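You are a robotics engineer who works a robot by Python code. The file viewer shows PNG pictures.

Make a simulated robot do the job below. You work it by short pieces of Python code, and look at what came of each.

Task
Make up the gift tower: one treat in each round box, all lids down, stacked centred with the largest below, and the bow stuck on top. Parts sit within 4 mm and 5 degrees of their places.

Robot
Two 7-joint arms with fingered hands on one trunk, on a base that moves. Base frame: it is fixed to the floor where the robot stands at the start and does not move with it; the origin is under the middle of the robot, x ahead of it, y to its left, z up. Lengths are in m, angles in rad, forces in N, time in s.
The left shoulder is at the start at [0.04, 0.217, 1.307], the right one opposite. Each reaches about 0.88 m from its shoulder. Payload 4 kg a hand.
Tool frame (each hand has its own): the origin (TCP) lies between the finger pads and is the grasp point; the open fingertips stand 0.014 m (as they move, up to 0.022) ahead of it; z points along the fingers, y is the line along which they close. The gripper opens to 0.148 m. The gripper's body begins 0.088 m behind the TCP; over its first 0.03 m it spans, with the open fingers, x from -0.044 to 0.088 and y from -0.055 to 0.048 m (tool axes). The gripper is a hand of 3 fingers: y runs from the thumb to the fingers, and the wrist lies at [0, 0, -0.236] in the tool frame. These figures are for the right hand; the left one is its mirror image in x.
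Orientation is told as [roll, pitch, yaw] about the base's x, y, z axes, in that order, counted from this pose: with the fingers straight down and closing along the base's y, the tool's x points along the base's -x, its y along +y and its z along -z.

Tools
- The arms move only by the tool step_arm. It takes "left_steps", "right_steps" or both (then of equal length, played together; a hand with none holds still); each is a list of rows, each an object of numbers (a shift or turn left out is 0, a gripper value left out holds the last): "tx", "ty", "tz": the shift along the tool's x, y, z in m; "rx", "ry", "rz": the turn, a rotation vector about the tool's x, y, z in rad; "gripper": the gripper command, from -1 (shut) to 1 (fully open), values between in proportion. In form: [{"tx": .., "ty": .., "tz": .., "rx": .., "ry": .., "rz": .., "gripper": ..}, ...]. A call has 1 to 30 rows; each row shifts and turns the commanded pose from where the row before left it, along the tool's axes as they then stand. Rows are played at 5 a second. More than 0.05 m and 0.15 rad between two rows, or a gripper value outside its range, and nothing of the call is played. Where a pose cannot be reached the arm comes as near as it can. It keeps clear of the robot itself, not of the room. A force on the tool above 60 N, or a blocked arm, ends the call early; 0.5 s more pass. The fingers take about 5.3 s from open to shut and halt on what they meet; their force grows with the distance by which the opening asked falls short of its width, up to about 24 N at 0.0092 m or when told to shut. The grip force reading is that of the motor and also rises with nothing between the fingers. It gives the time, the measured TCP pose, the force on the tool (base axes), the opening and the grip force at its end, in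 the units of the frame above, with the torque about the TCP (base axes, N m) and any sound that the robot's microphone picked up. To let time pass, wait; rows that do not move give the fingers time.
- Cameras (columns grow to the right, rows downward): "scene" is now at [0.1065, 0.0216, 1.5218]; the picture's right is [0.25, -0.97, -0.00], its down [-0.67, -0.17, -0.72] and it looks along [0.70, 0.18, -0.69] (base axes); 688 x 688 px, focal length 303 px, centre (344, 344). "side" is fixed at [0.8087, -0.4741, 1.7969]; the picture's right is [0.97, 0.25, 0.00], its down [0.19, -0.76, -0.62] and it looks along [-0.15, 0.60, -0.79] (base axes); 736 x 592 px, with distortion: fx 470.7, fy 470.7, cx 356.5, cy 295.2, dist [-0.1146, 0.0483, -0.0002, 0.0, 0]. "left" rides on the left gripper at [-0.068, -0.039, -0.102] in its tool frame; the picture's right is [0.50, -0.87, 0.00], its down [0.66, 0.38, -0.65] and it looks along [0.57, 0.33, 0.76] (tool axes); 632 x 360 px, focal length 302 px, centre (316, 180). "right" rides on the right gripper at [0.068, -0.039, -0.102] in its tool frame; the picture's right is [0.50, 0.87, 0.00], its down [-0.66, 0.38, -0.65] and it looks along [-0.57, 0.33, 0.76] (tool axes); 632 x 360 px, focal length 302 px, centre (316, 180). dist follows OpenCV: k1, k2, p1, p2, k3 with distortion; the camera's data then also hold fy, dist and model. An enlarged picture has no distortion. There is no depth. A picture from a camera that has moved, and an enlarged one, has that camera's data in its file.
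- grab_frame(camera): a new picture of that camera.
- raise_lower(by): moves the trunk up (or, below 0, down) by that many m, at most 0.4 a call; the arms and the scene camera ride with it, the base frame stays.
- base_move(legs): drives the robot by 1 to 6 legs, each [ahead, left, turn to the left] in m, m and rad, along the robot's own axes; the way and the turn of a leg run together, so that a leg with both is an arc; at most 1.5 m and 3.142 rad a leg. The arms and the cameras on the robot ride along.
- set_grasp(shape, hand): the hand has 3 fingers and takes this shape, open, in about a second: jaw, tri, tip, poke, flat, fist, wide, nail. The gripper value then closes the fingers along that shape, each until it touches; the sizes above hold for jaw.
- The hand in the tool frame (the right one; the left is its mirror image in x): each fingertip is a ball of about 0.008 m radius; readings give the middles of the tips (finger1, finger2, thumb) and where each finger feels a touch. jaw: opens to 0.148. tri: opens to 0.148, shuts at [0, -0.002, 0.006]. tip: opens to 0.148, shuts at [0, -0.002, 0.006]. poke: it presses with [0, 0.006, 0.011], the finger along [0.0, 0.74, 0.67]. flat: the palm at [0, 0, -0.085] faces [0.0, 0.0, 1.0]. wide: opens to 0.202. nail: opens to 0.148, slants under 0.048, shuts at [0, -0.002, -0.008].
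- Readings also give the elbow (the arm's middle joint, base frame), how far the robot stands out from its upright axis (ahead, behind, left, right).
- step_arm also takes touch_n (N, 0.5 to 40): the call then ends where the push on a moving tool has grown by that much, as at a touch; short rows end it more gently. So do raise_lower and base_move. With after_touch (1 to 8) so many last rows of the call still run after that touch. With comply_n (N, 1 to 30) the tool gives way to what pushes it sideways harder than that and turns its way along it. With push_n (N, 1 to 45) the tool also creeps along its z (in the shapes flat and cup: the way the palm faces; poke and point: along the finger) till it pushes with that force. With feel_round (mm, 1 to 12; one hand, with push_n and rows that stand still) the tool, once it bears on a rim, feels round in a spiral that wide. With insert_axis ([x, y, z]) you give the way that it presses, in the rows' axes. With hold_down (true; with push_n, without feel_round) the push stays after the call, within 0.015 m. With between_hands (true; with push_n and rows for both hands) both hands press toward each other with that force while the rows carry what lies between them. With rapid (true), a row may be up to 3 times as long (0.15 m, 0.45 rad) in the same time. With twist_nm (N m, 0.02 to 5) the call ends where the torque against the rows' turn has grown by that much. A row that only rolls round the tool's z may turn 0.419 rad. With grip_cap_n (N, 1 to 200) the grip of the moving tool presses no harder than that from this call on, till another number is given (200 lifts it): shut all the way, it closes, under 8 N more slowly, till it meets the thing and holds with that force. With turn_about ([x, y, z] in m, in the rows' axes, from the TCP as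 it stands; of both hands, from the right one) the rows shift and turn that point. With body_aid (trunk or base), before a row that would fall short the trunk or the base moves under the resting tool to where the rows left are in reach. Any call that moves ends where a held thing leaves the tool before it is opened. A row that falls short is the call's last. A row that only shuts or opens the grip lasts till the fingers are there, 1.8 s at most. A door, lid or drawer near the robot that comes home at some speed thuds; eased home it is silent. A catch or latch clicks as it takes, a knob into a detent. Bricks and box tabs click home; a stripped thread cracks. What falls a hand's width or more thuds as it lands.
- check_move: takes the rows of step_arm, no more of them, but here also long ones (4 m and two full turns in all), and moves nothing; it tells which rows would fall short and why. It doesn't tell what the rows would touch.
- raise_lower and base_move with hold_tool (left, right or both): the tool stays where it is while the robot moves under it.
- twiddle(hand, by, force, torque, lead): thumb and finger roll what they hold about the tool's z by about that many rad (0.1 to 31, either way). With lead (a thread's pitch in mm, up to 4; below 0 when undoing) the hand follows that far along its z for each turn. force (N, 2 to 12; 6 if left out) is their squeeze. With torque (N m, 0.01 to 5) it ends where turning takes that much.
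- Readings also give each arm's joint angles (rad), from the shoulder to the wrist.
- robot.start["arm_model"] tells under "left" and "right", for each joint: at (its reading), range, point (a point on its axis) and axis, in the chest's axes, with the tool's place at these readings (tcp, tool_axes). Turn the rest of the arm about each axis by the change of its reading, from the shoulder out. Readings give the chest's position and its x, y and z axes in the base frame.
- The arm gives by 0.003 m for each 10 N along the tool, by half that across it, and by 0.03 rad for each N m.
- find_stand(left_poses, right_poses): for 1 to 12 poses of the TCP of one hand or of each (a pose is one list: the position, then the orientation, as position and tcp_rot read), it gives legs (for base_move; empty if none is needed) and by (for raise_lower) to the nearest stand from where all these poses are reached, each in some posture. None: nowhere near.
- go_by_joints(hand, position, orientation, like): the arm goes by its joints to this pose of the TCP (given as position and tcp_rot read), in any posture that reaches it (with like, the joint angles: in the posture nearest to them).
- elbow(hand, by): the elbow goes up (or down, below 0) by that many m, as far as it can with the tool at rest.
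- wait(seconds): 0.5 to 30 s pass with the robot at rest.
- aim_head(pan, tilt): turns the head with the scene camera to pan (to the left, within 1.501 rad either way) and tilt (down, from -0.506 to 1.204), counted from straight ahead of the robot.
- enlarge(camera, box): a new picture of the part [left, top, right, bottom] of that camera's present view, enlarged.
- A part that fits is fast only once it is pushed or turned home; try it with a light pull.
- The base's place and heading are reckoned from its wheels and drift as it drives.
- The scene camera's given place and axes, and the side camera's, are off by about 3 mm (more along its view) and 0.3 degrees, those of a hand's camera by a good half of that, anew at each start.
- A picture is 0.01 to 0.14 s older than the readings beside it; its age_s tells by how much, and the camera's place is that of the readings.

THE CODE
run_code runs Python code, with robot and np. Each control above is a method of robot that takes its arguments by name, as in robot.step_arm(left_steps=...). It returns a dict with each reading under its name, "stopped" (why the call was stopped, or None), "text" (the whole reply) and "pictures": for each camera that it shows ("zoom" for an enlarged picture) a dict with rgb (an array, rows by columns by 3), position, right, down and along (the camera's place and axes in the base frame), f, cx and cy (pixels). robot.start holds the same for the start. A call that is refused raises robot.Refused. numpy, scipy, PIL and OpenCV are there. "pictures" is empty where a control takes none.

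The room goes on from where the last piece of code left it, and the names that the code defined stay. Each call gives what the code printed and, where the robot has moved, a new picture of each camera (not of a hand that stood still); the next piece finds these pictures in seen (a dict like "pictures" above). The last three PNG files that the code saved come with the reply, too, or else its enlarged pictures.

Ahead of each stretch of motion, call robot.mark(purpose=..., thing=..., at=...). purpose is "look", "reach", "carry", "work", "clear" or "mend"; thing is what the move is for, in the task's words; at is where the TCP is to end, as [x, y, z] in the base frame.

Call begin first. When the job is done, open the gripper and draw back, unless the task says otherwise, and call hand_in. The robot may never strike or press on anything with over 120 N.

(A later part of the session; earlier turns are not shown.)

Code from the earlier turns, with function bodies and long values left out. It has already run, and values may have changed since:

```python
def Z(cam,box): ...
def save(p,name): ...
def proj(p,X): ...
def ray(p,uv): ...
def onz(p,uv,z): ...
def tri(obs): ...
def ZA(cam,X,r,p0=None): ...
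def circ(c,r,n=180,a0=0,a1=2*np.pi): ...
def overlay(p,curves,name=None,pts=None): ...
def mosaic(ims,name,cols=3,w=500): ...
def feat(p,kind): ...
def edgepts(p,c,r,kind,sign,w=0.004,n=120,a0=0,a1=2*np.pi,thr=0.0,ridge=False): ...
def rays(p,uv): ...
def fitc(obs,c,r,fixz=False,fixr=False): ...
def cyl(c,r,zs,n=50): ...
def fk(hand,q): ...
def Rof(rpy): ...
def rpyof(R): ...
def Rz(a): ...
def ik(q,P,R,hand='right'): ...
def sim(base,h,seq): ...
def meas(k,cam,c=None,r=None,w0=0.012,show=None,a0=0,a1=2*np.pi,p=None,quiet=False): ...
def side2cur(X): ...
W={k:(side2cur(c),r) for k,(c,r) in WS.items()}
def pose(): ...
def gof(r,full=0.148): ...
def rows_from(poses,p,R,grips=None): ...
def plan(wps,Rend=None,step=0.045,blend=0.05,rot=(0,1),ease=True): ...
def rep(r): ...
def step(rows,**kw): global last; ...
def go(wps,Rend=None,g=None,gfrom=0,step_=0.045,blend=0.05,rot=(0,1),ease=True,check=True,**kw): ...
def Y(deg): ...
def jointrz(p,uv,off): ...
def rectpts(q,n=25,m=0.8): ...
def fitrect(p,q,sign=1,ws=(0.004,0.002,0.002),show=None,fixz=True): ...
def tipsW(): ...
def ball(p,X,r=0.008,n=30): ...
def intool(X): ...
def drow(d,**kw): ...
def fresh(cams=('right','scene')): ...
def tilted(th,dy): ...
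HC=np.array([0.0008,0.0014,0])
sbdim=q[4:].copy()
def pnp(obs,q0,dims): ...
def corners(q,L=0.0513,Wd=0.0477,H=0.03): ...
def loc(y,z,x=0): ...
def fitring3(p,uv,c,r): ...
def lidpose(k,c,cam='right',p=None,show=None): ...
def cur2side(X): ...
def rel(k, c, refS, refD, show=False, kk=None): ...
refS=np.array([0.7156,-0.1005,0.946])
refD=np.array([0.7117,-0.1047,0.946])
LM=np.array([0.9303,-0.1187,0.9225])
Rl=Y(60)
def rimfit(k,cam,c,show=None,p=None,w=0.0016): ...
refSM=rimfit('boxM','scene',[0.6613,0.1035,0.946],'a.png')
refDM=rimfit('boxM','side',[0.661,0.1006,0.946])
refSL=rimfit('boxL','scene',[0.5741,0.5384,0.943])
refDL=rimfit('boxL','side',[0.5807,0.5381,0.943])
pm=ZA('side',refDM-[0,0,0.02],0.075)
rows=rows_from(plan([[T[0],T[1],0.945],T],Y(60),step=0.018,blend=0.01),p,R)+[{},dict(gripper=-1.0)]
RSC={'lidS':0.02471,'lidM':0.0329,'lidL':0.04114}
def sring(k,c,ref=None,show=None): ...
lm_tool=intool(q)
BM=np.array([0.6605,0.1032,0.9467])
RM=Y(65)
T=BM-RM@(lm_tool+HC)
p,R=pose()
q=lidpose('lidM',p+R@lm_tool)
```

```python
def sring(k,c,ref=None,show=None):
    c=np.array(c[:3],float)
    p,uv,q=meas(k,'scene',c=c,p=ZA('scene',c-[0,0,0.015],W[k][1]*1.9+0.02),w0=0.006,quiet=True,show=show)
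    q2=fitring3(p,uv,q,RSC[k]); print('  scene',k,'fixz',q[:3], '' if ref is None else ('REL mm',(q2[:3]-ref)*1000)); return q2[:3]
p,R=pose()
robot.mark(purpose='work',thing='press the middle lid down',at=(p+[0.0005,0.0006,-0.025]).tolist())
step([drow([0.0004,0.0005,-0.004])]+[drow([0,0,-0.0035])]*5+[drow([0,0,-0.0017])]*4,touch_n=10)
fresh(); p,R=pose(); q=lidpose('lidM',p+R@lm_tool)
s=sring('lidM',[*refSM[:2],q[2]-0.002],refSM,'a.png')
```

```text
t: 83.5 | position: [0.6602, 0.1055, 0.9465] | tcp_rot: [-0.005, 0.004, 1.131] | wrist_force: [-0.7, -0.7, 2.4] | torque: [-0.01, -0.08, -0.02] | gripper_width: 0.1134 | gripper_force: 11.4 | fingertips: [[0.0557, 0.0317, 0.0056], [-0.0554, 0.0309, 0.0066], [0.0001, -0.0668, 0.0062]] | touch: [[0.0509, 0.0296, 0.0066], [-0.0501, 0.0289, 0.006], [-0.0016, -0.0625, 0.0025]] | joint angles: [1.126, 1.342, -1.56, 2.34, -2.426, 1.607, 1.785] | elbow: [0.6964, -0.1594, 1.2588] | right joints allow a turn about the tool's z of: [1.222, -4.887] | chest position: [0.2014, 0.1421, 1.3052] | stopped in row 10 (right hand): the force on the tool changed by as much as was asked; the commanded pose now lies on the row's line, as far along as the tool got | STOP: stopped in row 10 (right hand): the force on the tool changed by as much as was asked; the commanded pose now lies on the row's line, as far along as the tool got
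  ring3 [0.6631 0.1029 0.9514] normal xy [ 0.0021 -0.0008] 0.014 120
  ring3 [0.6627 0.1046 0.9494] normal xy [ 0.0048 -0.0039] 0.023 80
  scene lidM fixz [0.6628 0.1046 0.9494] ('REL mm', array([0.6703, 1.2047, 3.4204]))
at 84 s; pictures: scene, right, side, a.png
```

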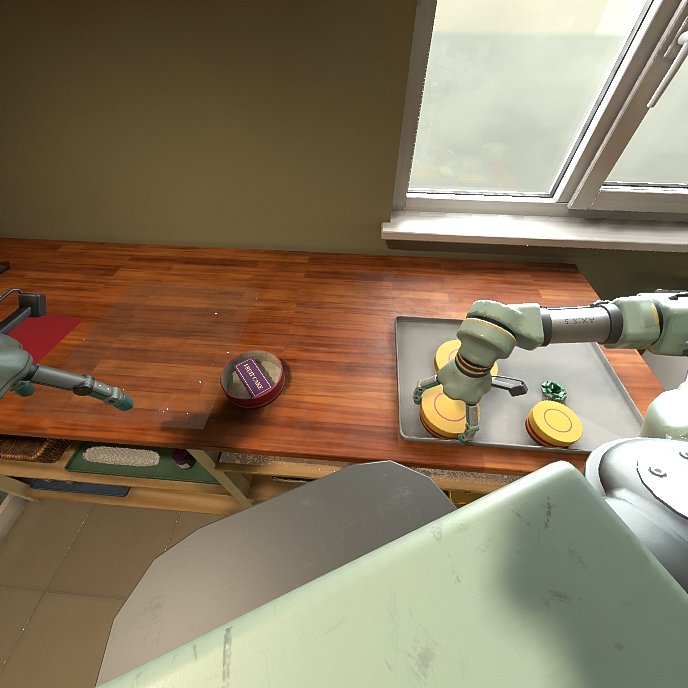

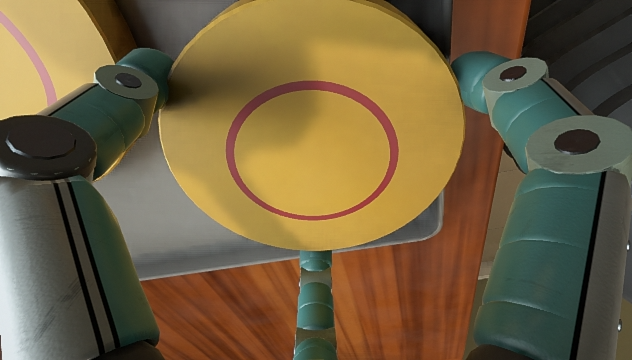

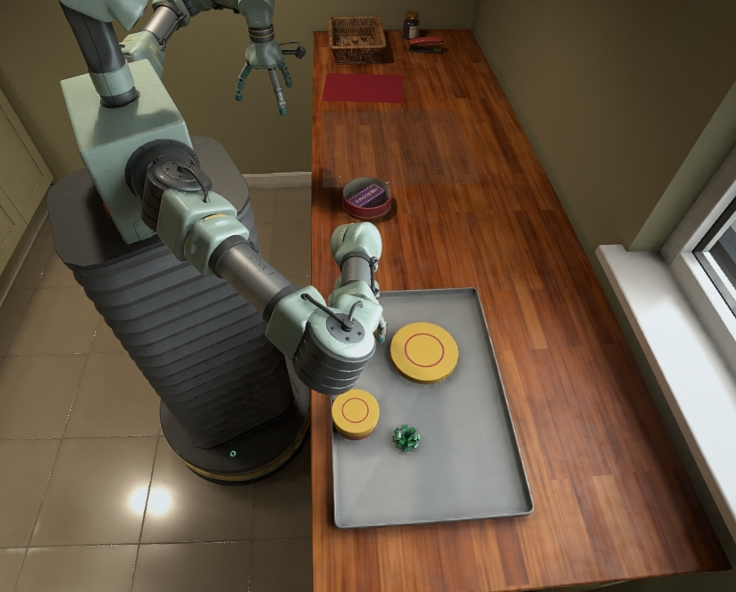

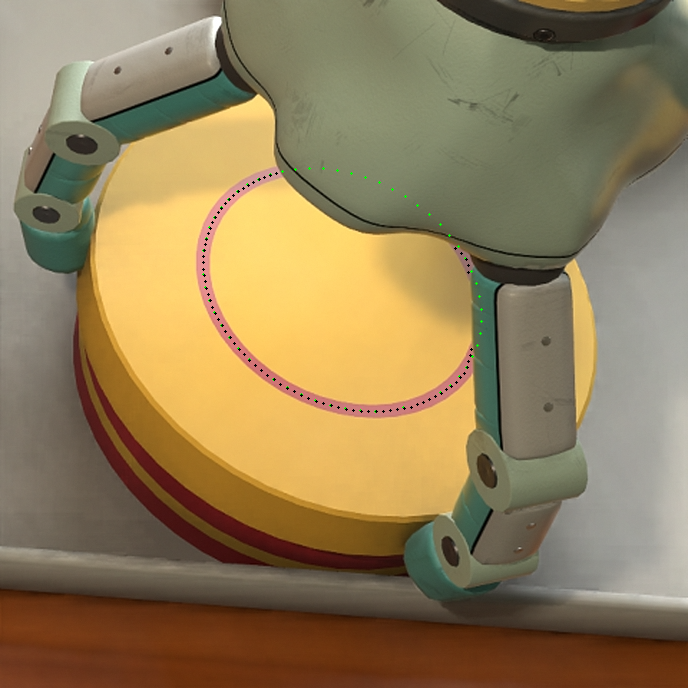

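```python
robot.mark(purpose='clear',thing='middle lid',at=[0.66,0.105,0.985])
step([drow([0,0,0.001],gripper=gof(0.076))])
last=robot.set_grasp(shape='wide',hand='right'); rep(last)
LL=np.array([0.8180,0.0865,0.9225]); Rl=Y(75)
p,R=pose(); T=LL+[0,0,0.036]
robot.mark(purpose='reach',thing='large lid',at=[0.818,0.0865,0.92])
go([[p[0],p[1],0.985],[T[0],T[1],0.985],T],Rl,g=gof(0.089,0.202),gfrom=0,rot=(0.1,0.95),step_=0.035,blend=0.02)
fresh()
q=lidpose('lidL',LL,show='c.png'); print(intool(q))
e=rel('lidM',s,refSM,refDM,show=True)
```

```text
t: 84.3 | position: [0.6594, 0.1053, 0.9469] | tcp_rot: [-0.005, 0.006, 1.131] | wrist_force: [-0.3, -0.3, 0.5] | torque: [0.02, 0.03, -0.01] | gripper_width: 0.1183 | gripper_force: 0.1 | fingertips: [[0.0585, 0.0338, 0.007], [-0.0581, 0.0331, 0.0057], [0.0002, -0.071, 0.0054]] | joint angles: [1.124, 1.342, -1.562, 2.344, -2.428, 1.607, 1.787] | elbow: [0.6964, -0.1594, 1.2588] | right joints allow a turn about the tool's z of: [1.222, -4.887] | chest position: [0.2016, 0.1423, 1.3052] | STOP: None
t: 85.5 | position: [0.6596, 0.1055, 0.947] | tcp_rot: [-0.003, 0.004, 1.133] | wrist_force: [-0.6, -0.7, 0.0] | torque: [0.01, 0.0, 0.01] | gripper_width: 0.2014 | gripper_force: 0.0 | fingertips: [[0.0941, 0.0544, -0.011], [-0.0953, 0.0552, -0.0124], [0.0009, -0.1088, -0.0129]] | joint angles: [1.126, 1.342, -1.56, 2.342, -2.426, 1.607, 1.785] | elbow: [0.6964, -0.1594, 1.2588] | chest position: [0.2015, 0.1422, 1.3052] | STOP: None
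CHECK 8 every row is in reach
right fingertips at the last pose, as now bent (base frame): [[0.741, 0.01, 0.97], [0.79, 0.193, 0.971], [0.923, 0.058, 0.971]]
t: 87.7 | position: [0.8189, 0.0858, 0.9585] | tcp_rot: [0.004, -0.002, 1.312] | wrist_force: [0.9, 0.3, -0.2] | torque: [0.0, -0.03, -0.02] | gripper_width: 0.1576 | gripper_force: 0.1 | fingertips: [[0.0762, 0.0432, 0.0027], [-0.0766, 0.0433, 0.0023], [0.0, -0.0888, 0.0025]] | joint angles: [1.201, 1.342, -1.484, 1.777, -2.169, 1.569, 1.025] | elbow: [0.701, -0.1577, 1.2702] | right joints allow a turn about the tool's z of: [1.92, -4.014] | chest position: [0.2017, 0.1421, 1.3052] | STOP: None
   err mm [ 0.9 -0.7  0. ]
  ring3 [0.8186 0.0858 0.9233] normal xy [0.0021 0.0004] 0.018 120
[0.0001 0.0001 0.0352]
lidM scene fixz [0.6624 0.1045 0.9494 0.0329] 0.02 120 | fixr [0.6633 0.1043 0.9481] 0.02
lidM side few points
scene only [0.3761 1.1244 3.4204] [-0.6638  0.1454  1.    ]
at 88 s; pictures: scene, right, side, c.png, a.png
```

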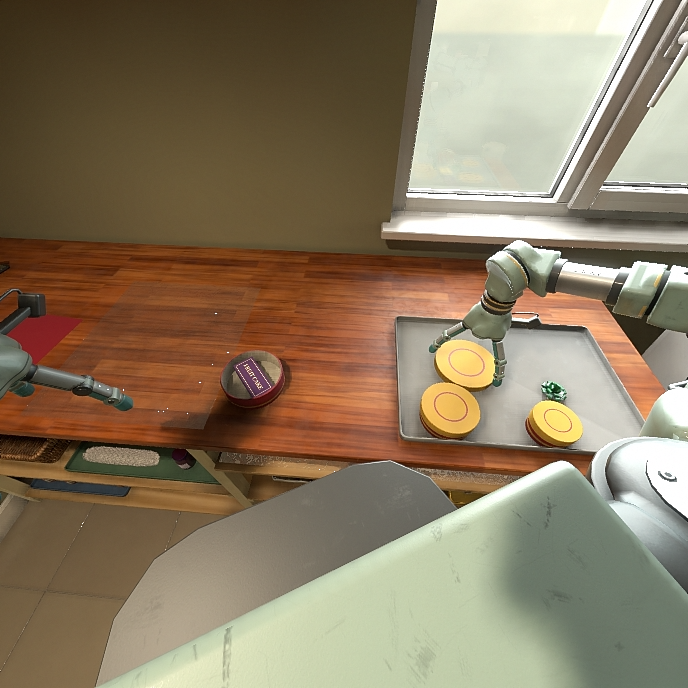

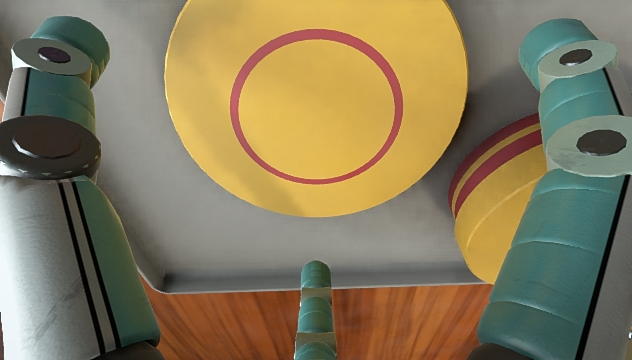

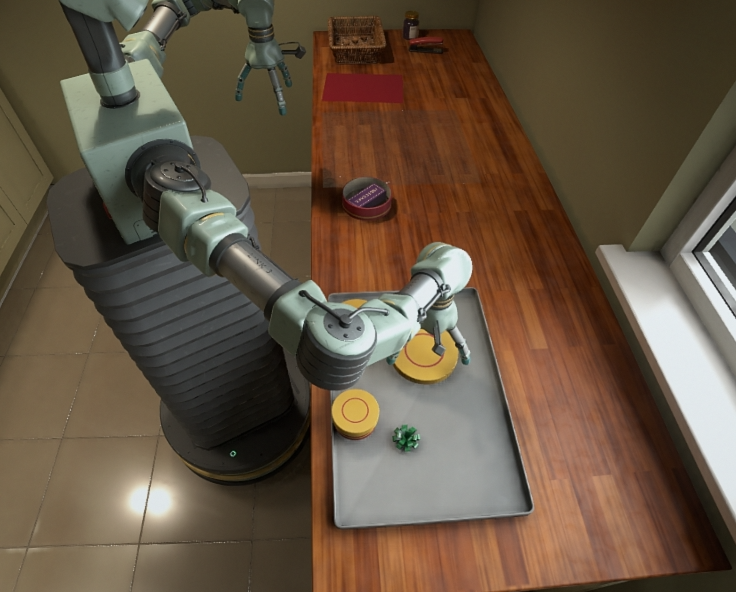

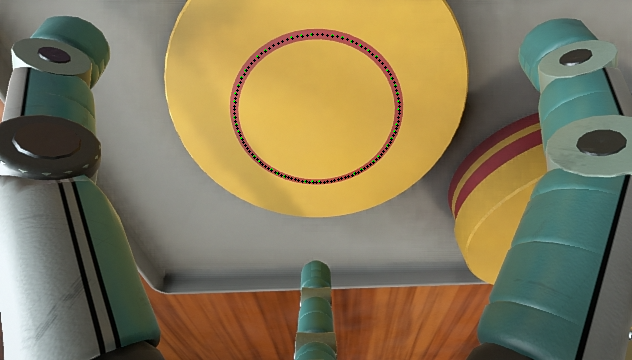

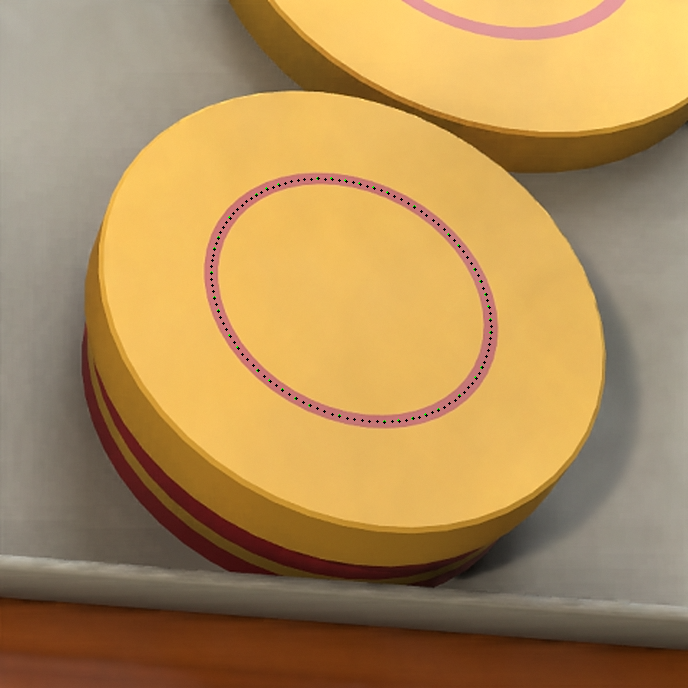

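```python
p,R=pose(); T=p+R@np.array([0.0004,0.0018,0]); T[2]=p[2]-0.039
rows=rows_from(plan([T],None,step=0.018,blend=0.01),p,R)+[{},dict(gripper=-1.0)]
step(rows,grip_cap_n=12); print((pose()[0]-T)*1000)
fresh(['right'])
q=lidpose('lidL',LL); print(intool(q))
```

```text
t: 90.3 | position: [0.817, 0.0858, 0.92] | tcp_rot: [0.004, 0.0, 1.312] | wrist_force: [0.8, -0.3, 1.2] | mean force: [-0.08, 0.28, 0.58] | torque: [-0.05, 0.02, 0.01] | gripper_width: 0.1448 | gripper_force: 11.9 | fingertips: [[0.0696, 0.0397, 0.0058], [-0.0667, 0.0391, 0.0057], [-0.0008, -0.0786, 0.0068]] | touch: [[0.0645, 0.0374, -0.0016], [-0.0615, 0.0357, 0.0], [0.0013, -0.0725, -0.0029]] | joint angles: [1.115, 1.312, -1.494, 1.742, -2.171, 1.459, 1.077] | elbow: [0.699, -0.1557, 1.2558] | right joints allow a turn about the tool's z of: [1.92, -4.189] | chest position: [0.2016, 0.1423, 1.3052] | STOP: None
[-0.0576 -0.074   0.5   ]
  ring3 [0.8158 0.0852 0.9233] normal xy [ 0.0019 -0.0012] 0.024 120
[ 0.0009  0.001  -0.0033]
at 90 s; pictures: scene, right, side
```

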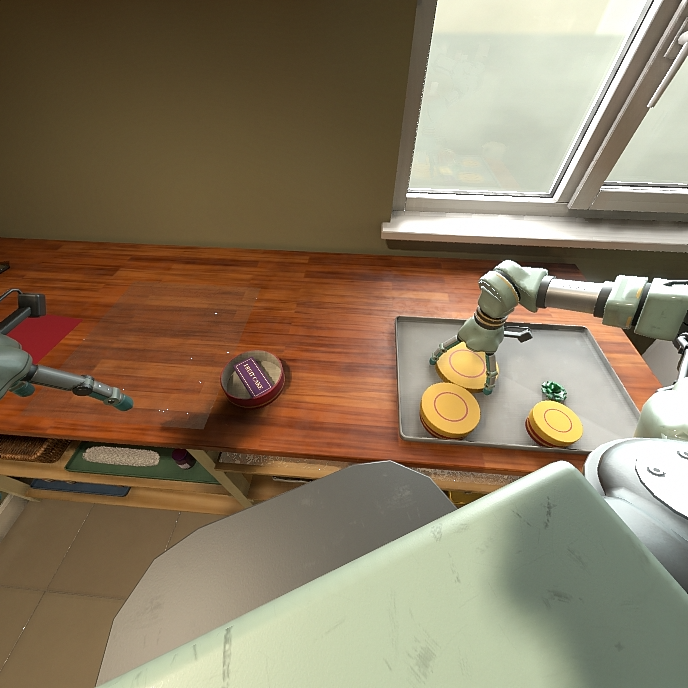

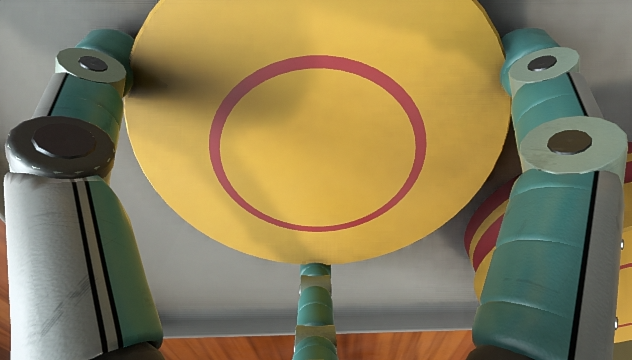

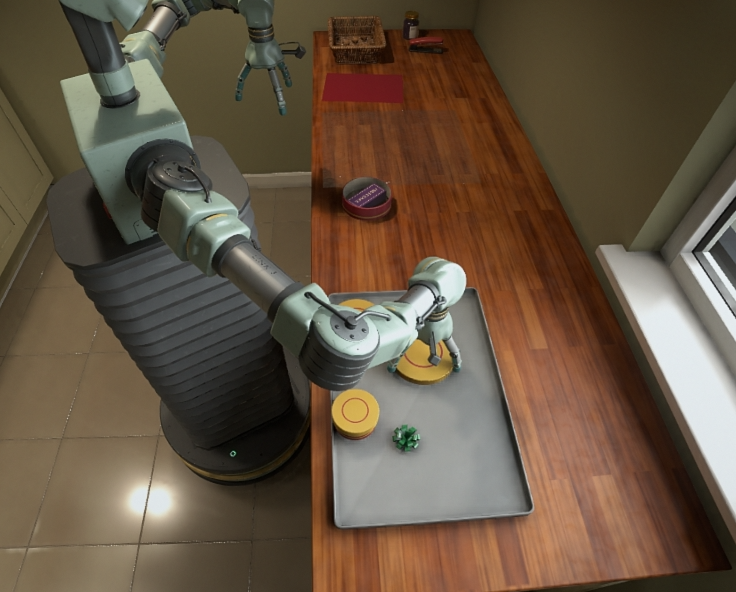

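```python
ll_tool=intool(q)
BL=np.array([0.5725,0.5385,0.9437]); RL=Y(90)
T=BL-RL@(ll_tool+HC); T[2]=0.971
p,_=pose()
robot.mark(purpose='carry',thing='large lid onto the large box',at=[float(T[0]),float(T[1]),0.944])
go([[p[0],p[1],1.0],[T[0],T[1],1.0],T],RL,rot=(0.15,0.95),step_=0.04,blend=0.03)
fresh()
p,R=pose()
q=lidpose('lidL',p+R@ll_tool); print(intool(q))
s=sring('lidL',q[:3]+[0.001,0,-0.002],refSL,'a.png')
save(ZA('side',refDL+[0,0,0.01],0.1),'b.png')
```

```text
CHECK 17 every row is in reach
right fingertips at the last pose, as now bent (base frame): [[0.535, 0.471, 0.963], [0.536, 0.608, 0.963], [0.654, 0.541, 0.963]]
t: 94.3 | position: [0.5731, 0.5409, 0.9699] | tcp_rot: [-0.002, 0.0, 1.569] | wrist_force: [-0.5, 0.6, -1.2] | torque: [0.03, -0.04, -0.02] | gripper_width: 0.1447 | gripper_force: 12.1 | fingertips: [[0.0696, 0.0397, 0.0058], [-0.0667, 0.0391, 0.0057], [-0.0005, -0.0801, 0.0069]] | touch: [[0.0639, 0.0371, -0.0013], [-0.0617, 0.0359, 0.001], [0.0005, -0.0739, -0.0033]] | joint angles: [1.361, 0.087, -1.539, 1.211, -2.349, 1.822, 1.34] | elbow: [0.6347, 0.2684, 1.2329] | right joints allow a turn about the tool's z of: [1.92, -4.363] | chest position: [0.2016, 0.1447, 1.3065] | STOP: None
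   err mm [-1.8252  0.6813 -1.1   ]
  ring3 [0.5741 0.5383 0.9746] normal xy [-0.0019 -0.0026] 0.023 120
[ 0.0026 -0.001  -0.0047]
  ring3 [0.575  0.5391 0.9721] normal xy [-0.0019  0.0005] 0.023 100
  scene lidL fixz [0.5748 0.5388 0.9726] ('REL mm', array([ 0.9383,  0.641 , 29.1435]))
at 94 s; pictures: scene, right, side, a.png, b.png
```

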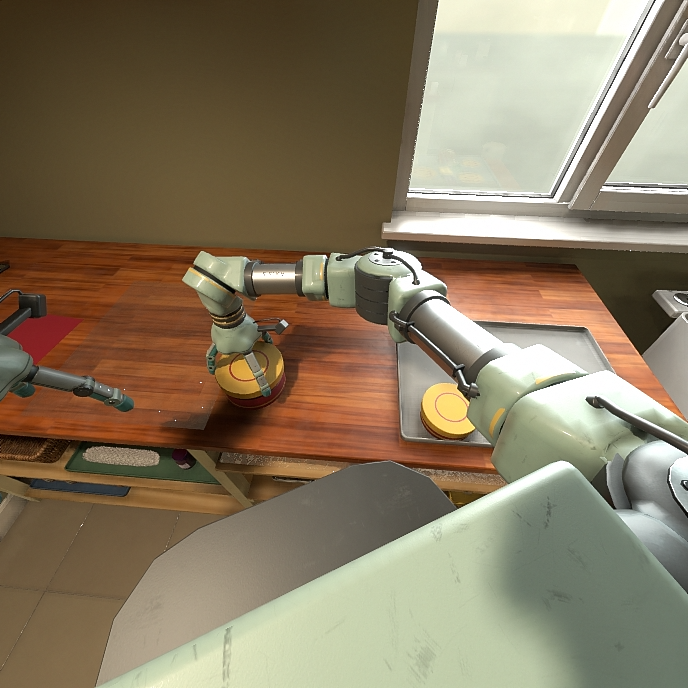

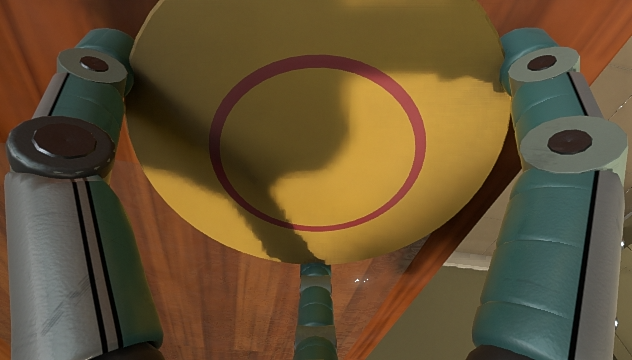

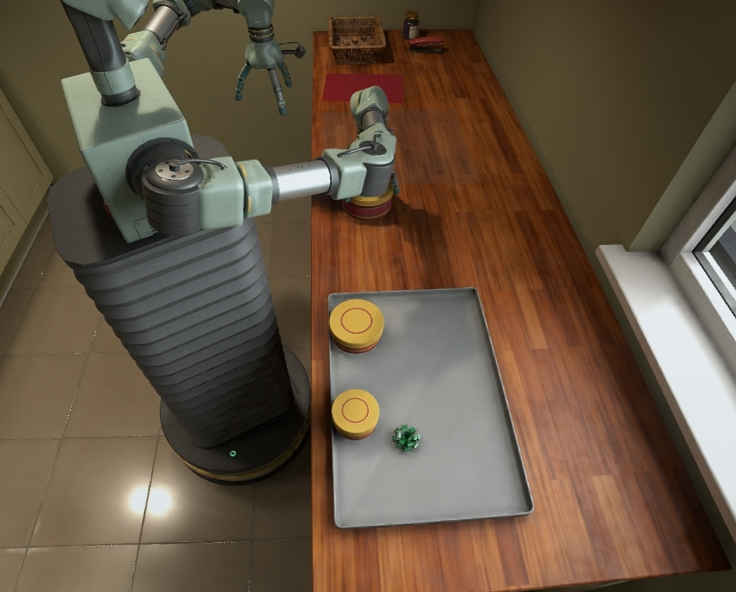

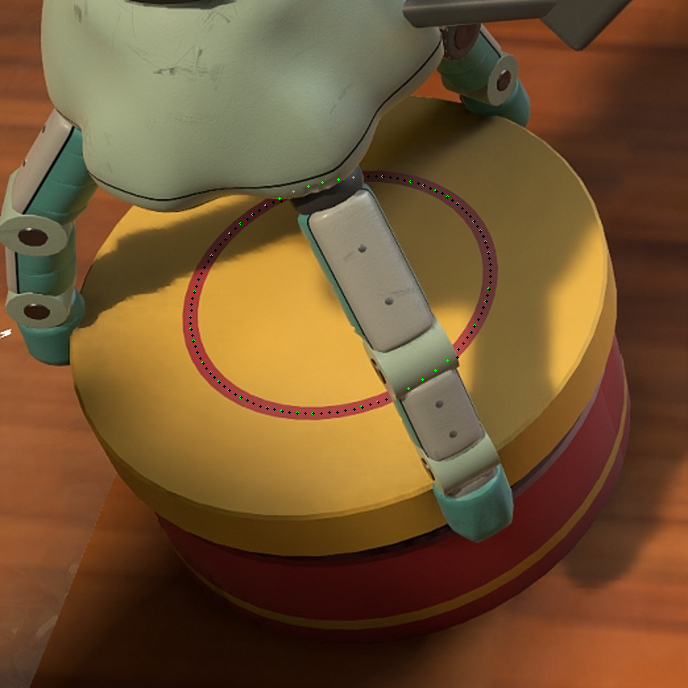

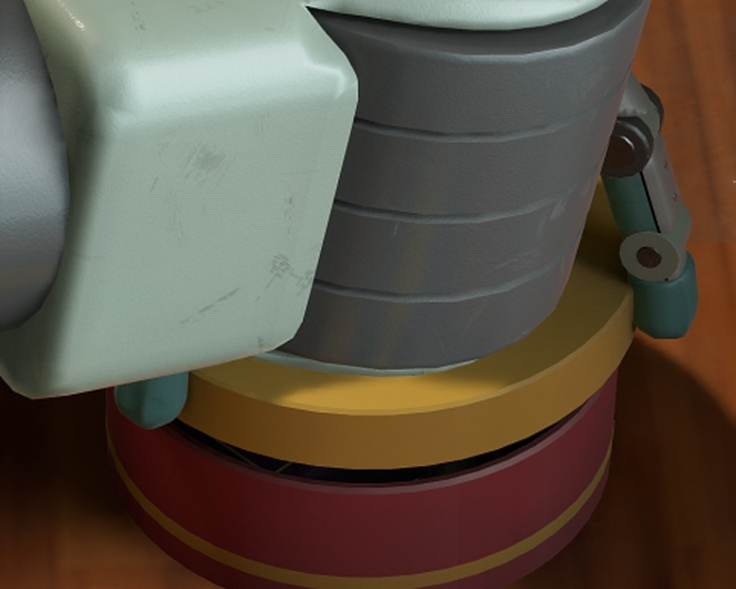

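```python
step([drow([-0.0008,-0.0006,-0.0045]),drow([0,0,-0.003])])
fresh(['scene'])
s=sring('lidL',s+[-0.0008,-0.0006,-0.0075],refSL); e=s-refSL
if np.linalg.norm(e[:2])<0.0013:
    p,R=pose()
    robot.mark(purpose='work',thing='press the large lid down',at=(p-e+[0,0,0.003]).tolist())
    step([drow([-0.7*e[0],-0.7*e[1],-0.002])]+[drow([0,0,-0.003])]*5+[drow([0,0,-0.0016])]*5,touch_n=9)
    fresh(); p,R=pose(); q=lidpose('lidL',p+R@ll_tool)
    s=sring('lidL',[*refSL[:2],q[2]-0.002],refSL,'a.png')
    save(ZA('side',refDL+[0,0,-0.01],0.1),'b.png')
```

```text
t: 95.8 | position: [0.5742, 0.5393, 0.9618] | tcp_rot: [-0.002, 0.0, 1.569] | wrist_force: [0.7, 0.4, -0.2] | torque: [-0.02, 0.01, 0.02] | gripper_width: 0.1447 | gripper_force: 11.5 | fingertips: [[0.0696, 0.0397, 0.0058], [-0.0667, 0.0391, 0.0057], [-0.0005, -0.0801, 0.0069]] | touch: [[0.0632, 0.0376, -0.0017], [-0.0617, 0.0359, -0.0001], [0.0013, -0.0741, -0.0036]] | joint angles: [1.347, 0.089, -1.543, 1.21, -2.354, 1.808, 1.344] | elbow: [0.6327, 0.268, 1.224] | right joints allow a turn about the tool's z of: [1.92, -4.363] | chest position: [0.2012, 0.1451, 1.3065] | STOP: None
  ring3 [0.5747 0.5384 0.9641] normal xy [-0.0017 -0.0004] 0.017 99
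  scene lidL fixz [0.5744 0.538  0.9646] ('REL mm', array([ 0.6422, -0.0902, 21.054 ]))
t: 98.7 | position: [0.5736, 0.541, 0.9421] | tcp_rot: [-0.001, 0.0, 1.569] | wrist_force: [0.3, -0.7, 3.7] | torque: [0.01, 0.05, 0.01] | gripper_width: 0.1444 | gripper_force: 11.9 | fingertips: [[0.0702, 0.0397, 0.0056], [-0.0667, 0.0391, 0.0057], [-0.0003, -0.0785, 0.007]] | touch: [[0.0651, 0.0365, -0.0029], [-0.0625, 0.0364, -0.0005], [0.0013, -0.0729, -0.0032]] | joint angles: [1.316, 0.082, -1.548, 1.182, -2.361, 1.777, 1.344] | elbow: [0.632, 0.266, 1.2165] | right joints allow a turn about the tool's z of: [1.92, -4.363] | chest position: [0.2011, 0.145, 1.3065] | stopped in row 11 (right hand): the force on the tool changed by as much as was asked; the commanded pose now lies on the row's line, as far along as the tool got | STOP: stopped in row 11 (right hand): the force on the tool changed by as much as was asked; the commanded pose now lies on the row's line, as far along as the tool got
  ring3 [0.5743 0.537  0.947 ] normal xy [ 0.002  -0.0001] 0.024 120
  ring3 [0.5745 0.5379 0.9461] normal xy [0.002  0.0016] 0.023 98
  scene lidL fixz [0.575  0.5386 0.945 ] ('REL mm', array([ 0.3809, -0.5207,  3.0637]))
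at 99 s; pictures: scene, right, side, a.png, b.png
```

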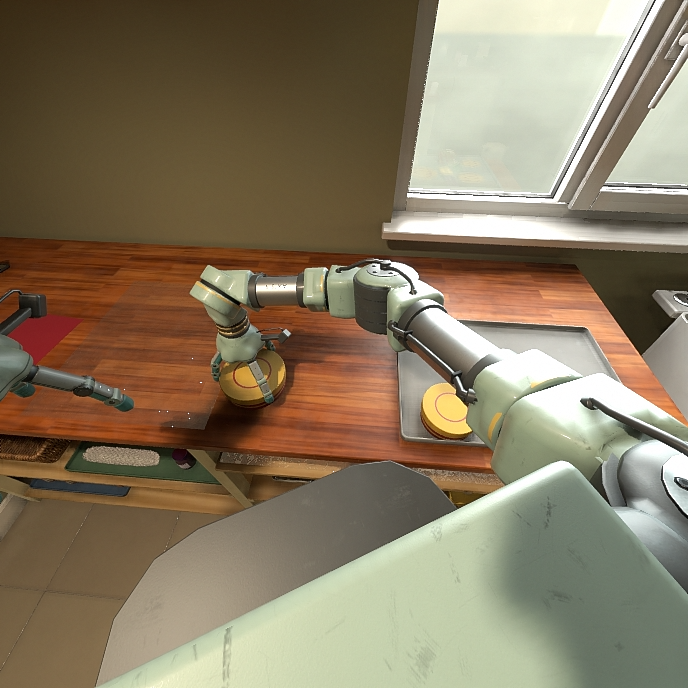

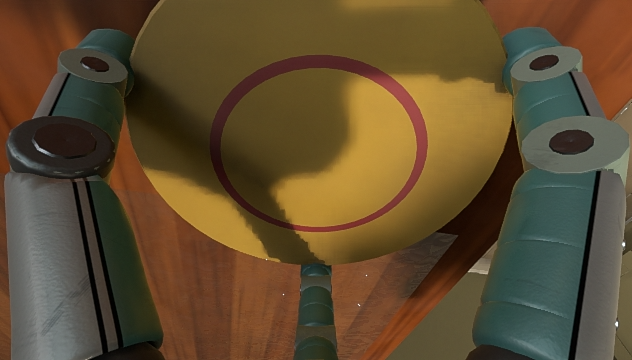

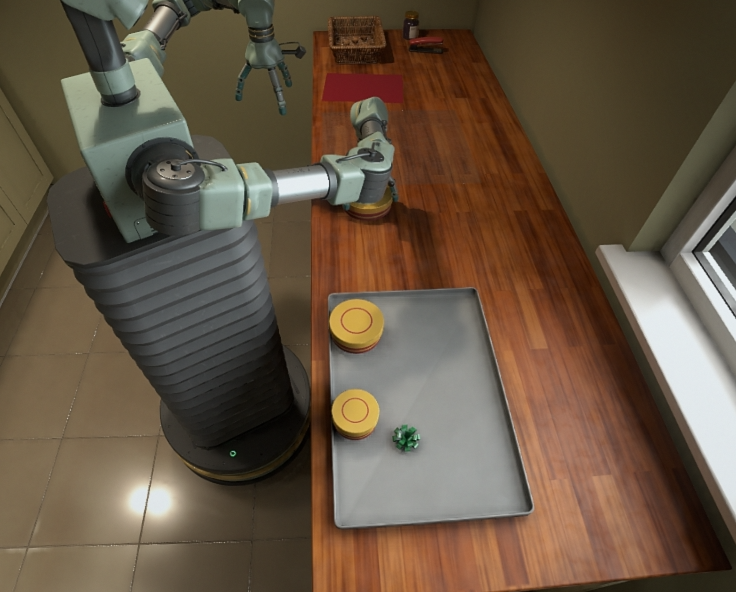

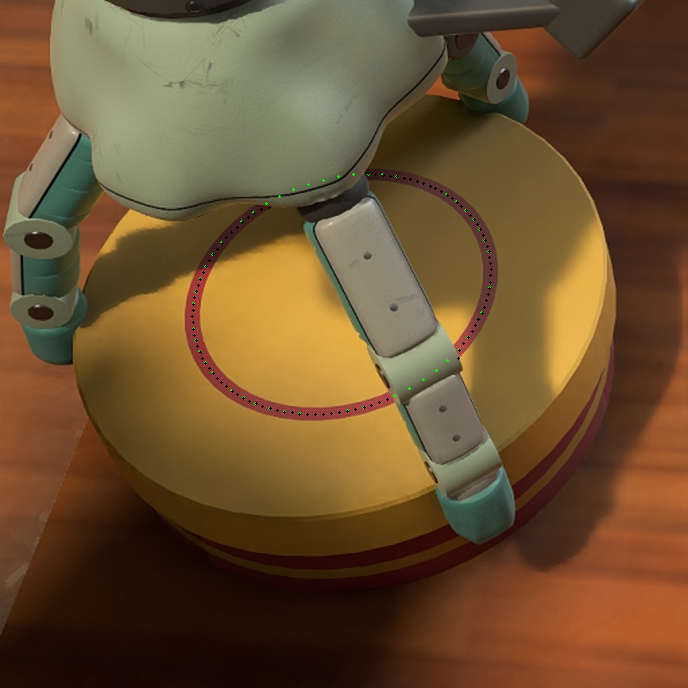

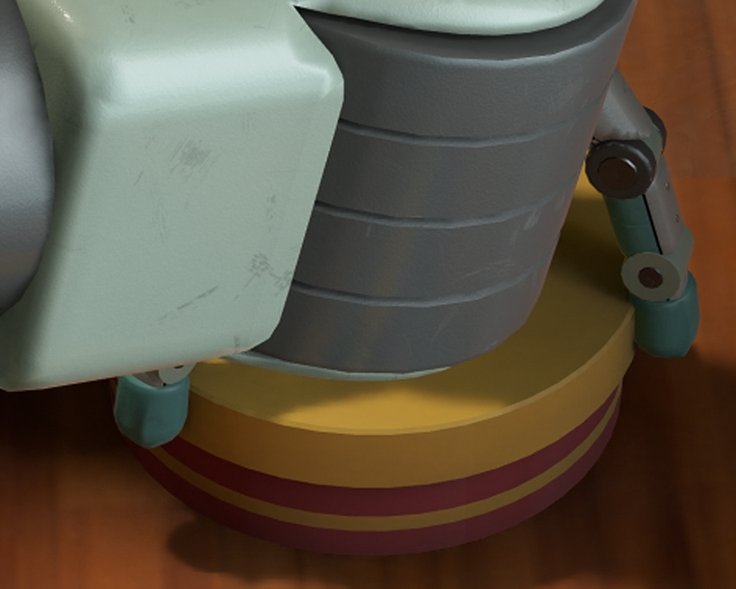

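```python
robot.mark(purpose='clear',thing='large lid',at=[0.574,0.54,0.99])
step([dict(gripper=gof(0.088,0.202))])
LM2=np.array([0.6608,0.1042,0.950]); Rm=Y(108.5)
p,R=pose(); T=LM2+[0,0,0.030]
robot.mark(purpose='reach',thing='middle box',at=[0.6608,0.1042,0.921])
go([[p[0],p[1],1.005],[T[0],T[1],1.005],T],Rm,g=gof(0.074,0.202),gfrom=4,rot=(0.1,0.95),step_=0.045,blend=0.03)
fresh()
q=lidpose('lidM',LM2,show='c.png'); print(intool(q))
sL=sring('lidL',s,refSL)
e=rel('lidL',sL,refSL,refDL,show=True)
```

```text
t: 100.2 | position: [0.5745, 0.5404, 0.9427] | tcp_rot: [-0.002, 0.0, 1.569] | wrist_force: [-0.4, -1.0, -0.1] | mean force: [-0.12, -0.08, 0.97] | torque: [-0.02, 0.01, 0.0] | gripper_width: 0.159 | gripper_force: 0.2 | fingertips: [[0.0762, 0.0436, 0.0033], [-0.0763, 0.044, 0.0025], [-0.0001, -0.088, 0.0027]] | joint angles: [1.314, 0.082, -1.55, 1.183, -2.363, 1.775, 1.346] | elbow: [0.6322, 0.2636, 1.2147] | right joints allow a turn about the tool's z of: [1.92, -4.363] | chest position: [0.2011, 0.1451, 1.3065] | STOP: None
CHECK 14 every row is in reach
right fingertips at the last pose, as now bent (base frame): [[0.642, 0.018, 0.978], [0.594, 0.163, 0.978], [0.743, 0.132, 0.979]]
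t: 104.3 | position: [0.66, 0.1039, 0.9794] | tcp_rot: [-0.003, 0.003, 1.893] | wrist_force: [0.3, -0.1, 0.1] | torque: [0.03, 0.04, 0.01] | gripper_width: 0.1312 | gripper_force: 0.0 | fingertips: [[0.0642, 0.0369, 0.0061], [-0.0629, 0.0372, 0.0063], [0.0008, -0.0744, 0.0061]] | joint angles: [1.293, 1.372, -1.635, 2.382, -2.358, 1.653, 1.005] | elbow: [0.6979, -0.1674, 1.2765] | right joints allow a turn about the tool's z of: [2.094, -4.014] | chest position: [0.2012, 0.1417, 1.3059] | STOP: None
   err mm [-0.8 -0.3 -0.6]
  ring3 [0.6629 0.104  0.9517] normal xy [0.0025 0.0003] 0.021 120
[ 0.0007 -0.0027  0.0277]
  ring3 [0.5744 0.5379 0.9461] normal xy [0.0034 0.0007] 0.024 120
  scene lidL fixz [0.5744 0.538  0.9461] ('REL mm', array([ 0.2938, -0.5085,  3.1032]))
lidL scene fixz [0.5744 0.5379 0.9461 0.0411] 0.03 120 | fixr [0.5751 0.5388 0.9447] 0.03
lidL side fixz [0.581  0.5377 0.9461 0.0414] 0.07 120 | fixr [0.5818 0.5339 0.9493] 0.07
  REL mm [ 0.3468 -0.4351  2.9832] [ 0.3308 -0.4574  2.9832]
at 104 s; pictures: scene, right, side, c.png, a.png, b.png
```

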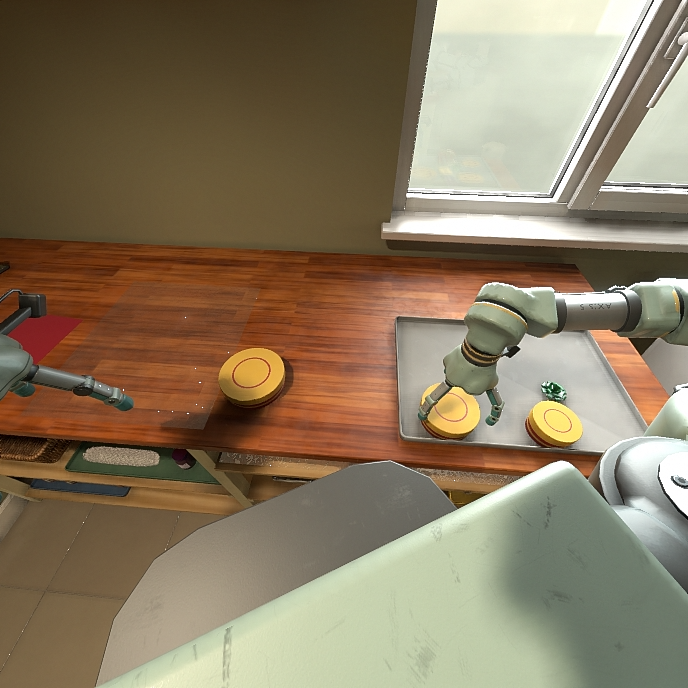

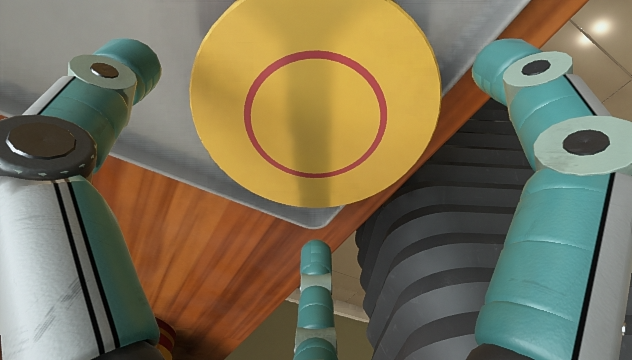

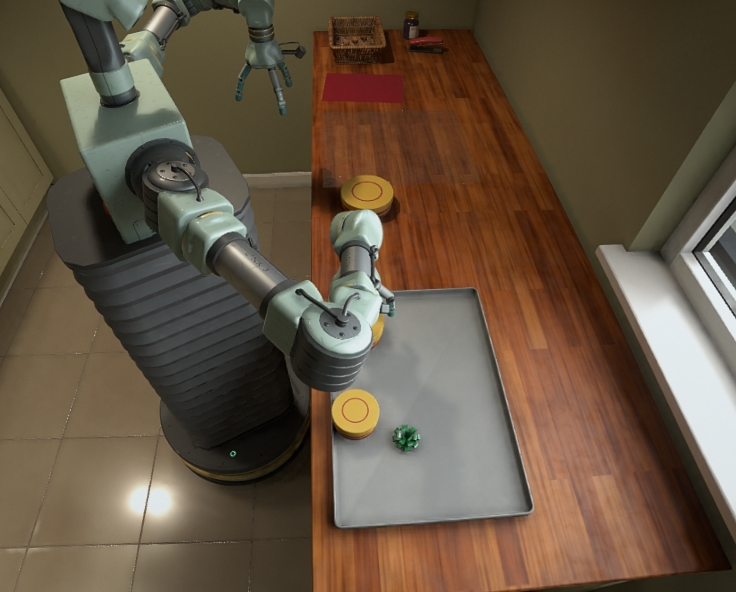

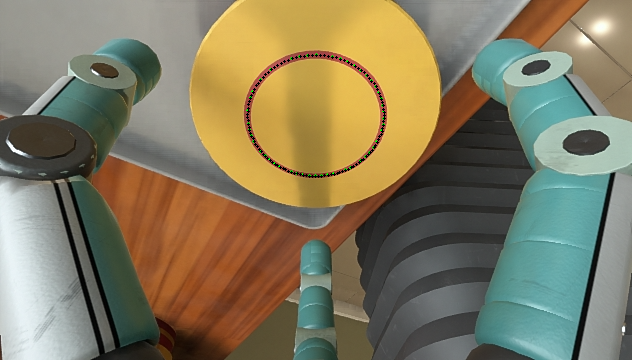

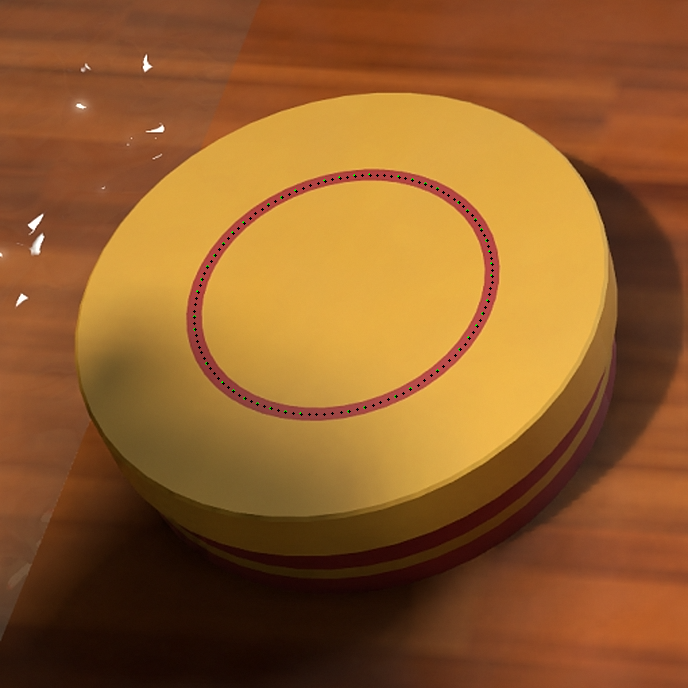

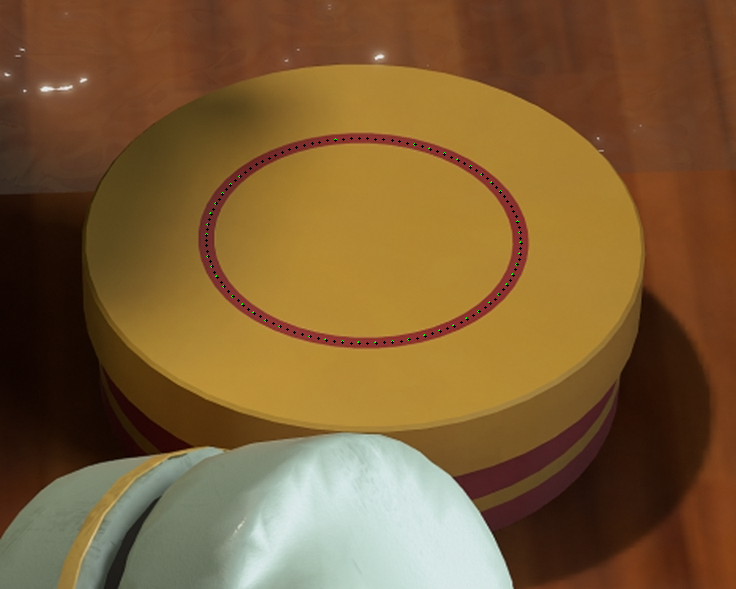

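```python
p,R=pose(); T=p+R@np.array([0.001,-0.001,0]); T[2]=0.9215
rows=rows_from(plan([[T[0],T[1],0.968],T],None,step=0.02,blend=0.005),p,R)+[{},dict(gripper=-1.0)]
step(rows,grip_cap_n=10); print((pose()[0]-T)*1000)
fresh()
q=lidpose('lidM',LM2); print(intool(q))
s=sring('lidM',[*refSM[:2],0.949],refSM,'a.png')
```

```text
t: 107.0 | position: [0.6601, 0.1043, 0.9214] | tcp_rot: [-0.001, 0.003, 1.893] | wrist_force: [0.0, -0.2, 0.7] | mean force: [-0.06, 0.07, -0.03] | torque: [-0.02, 0.02, 0.03] | gripper_width: 0.107 | gripper_force: 9.5 | fingertips: [[0.0522, 0.03, 0.0061], [-0.0518, 0.0302, 0.0071], [-0.0001, -0.0629, 0.0064]] | touch: [[0.0486, 0.028, 0.0036], [-0.0482, 0.0286, 0.0038], [0.0007, -0.0588, -0.0161]] | joint angles: [1.147, 1.321, -1.681, 2.3, -2.45, 1.501, 1.08] | elbow: [0.7007, -0.156, 1.2555] | right joints allow a turn about the tool's z of: [1.92, -4.363] | chest position: [0.2011, 0.1414, 1.3059] | STOP: None
[-1.1652  1.0319 -0.1   ]
  ring3 [0.6615 0.1043 0.9528] normal xy [-0.0003  0.0005] 0.014 120
[ 0.0005 -0.0013 -0.0314]
  ring3 [0.6574 0.1054 0.9557] normal xy [-0.0112 -0.0121] 0.025 51
  scene lidM fixz [0.6617 0.1044 0.949 ] ('REL mm', array([-4.6249,  2.0178,  9.6847]))
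at 107 s; pictures: scene, right, side, a.png
```

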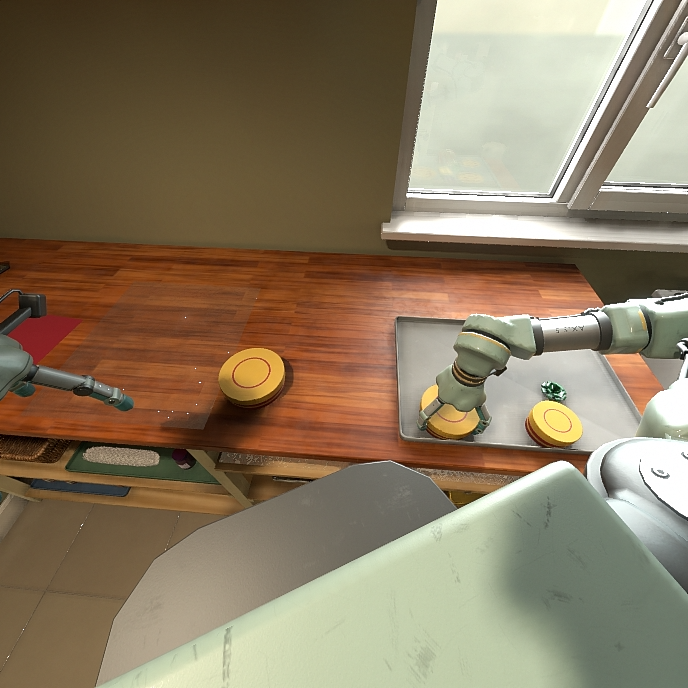

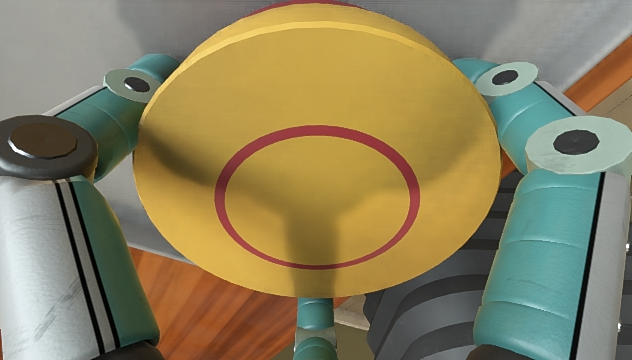

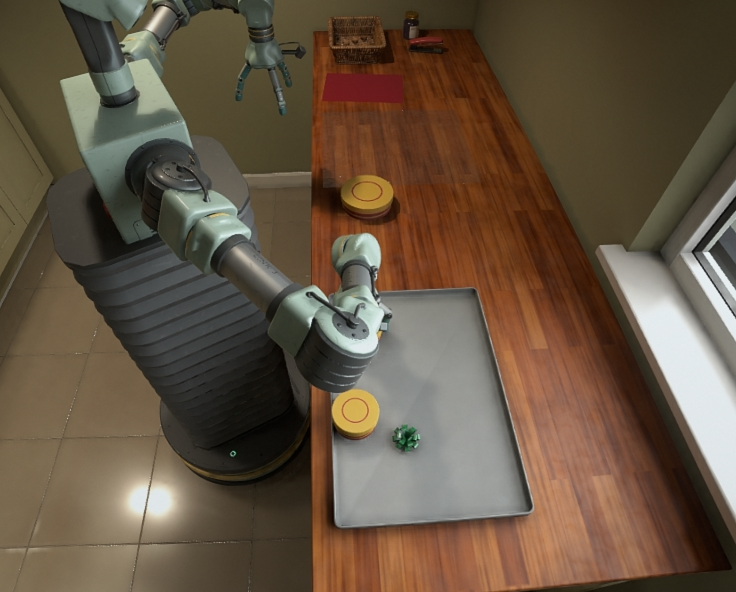

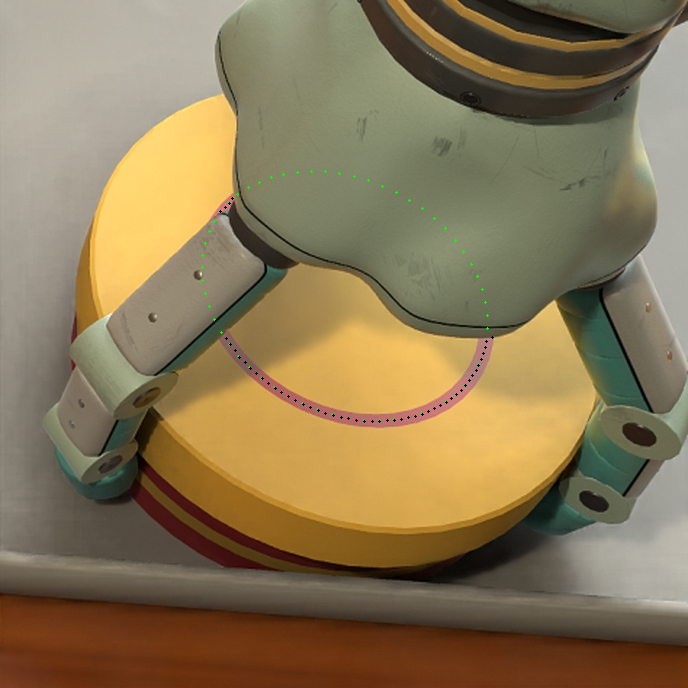

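```python
bm_tool=intool(q)
robot.mark(purpose='carry',thing='middle box onto the large box',at=[0.574,0.539,0.965])
step([drow([0,0,0.004]),drow([0,0,0.008]),drow([0,0,0.012])],grip_cap_n=13)
fresh(); p,R=pose()
q=lidpose('lidM',p+R@bm_tool); print(intool(q))
save(ZA('scene',p,0.09),'a.png')
```

```text
t: 108.1 | position: [0.6599, 0.1035, 0.9457] | tcp_rot: [-0.003, 0.001, 1.893] | wrist_force: [0.6, -0.4, -1.5] | torque: [-0.01, -0.01, -0.02] | gripper_width: 0.1049 | gripper_force: 12.9 | fingertips: [[0.0515, 0.0316, 0.0055], [-0.0518, 0.0302, 0.0071], [0.0002, -0.0622, 0.0061]] | touch: [[0.0481, 0.0283, 0.0022], [-0.0491, 0.0286, 0.004], [0.0002, -0.0582, -0.0163]] | joint angles: [1.194, 1.351, -1.651, 2.342, -2.417, 1.566, 1.045] | elbow: [0.6983, -0.1622, 1.2665] | right joints allow a turn about the tool's z of: [2.094, -4.189] | chest position: [0.2011, 0.1414, 1.3059] | STOP: None
  ring3 [0.6612 0.1029 0.9766] normal xy [-0.0053 -0.0014] 0.016 120
[ 0.001  -0.0011 -0.0308]
at 108 s; pictures: scene, right, side, a.png
```

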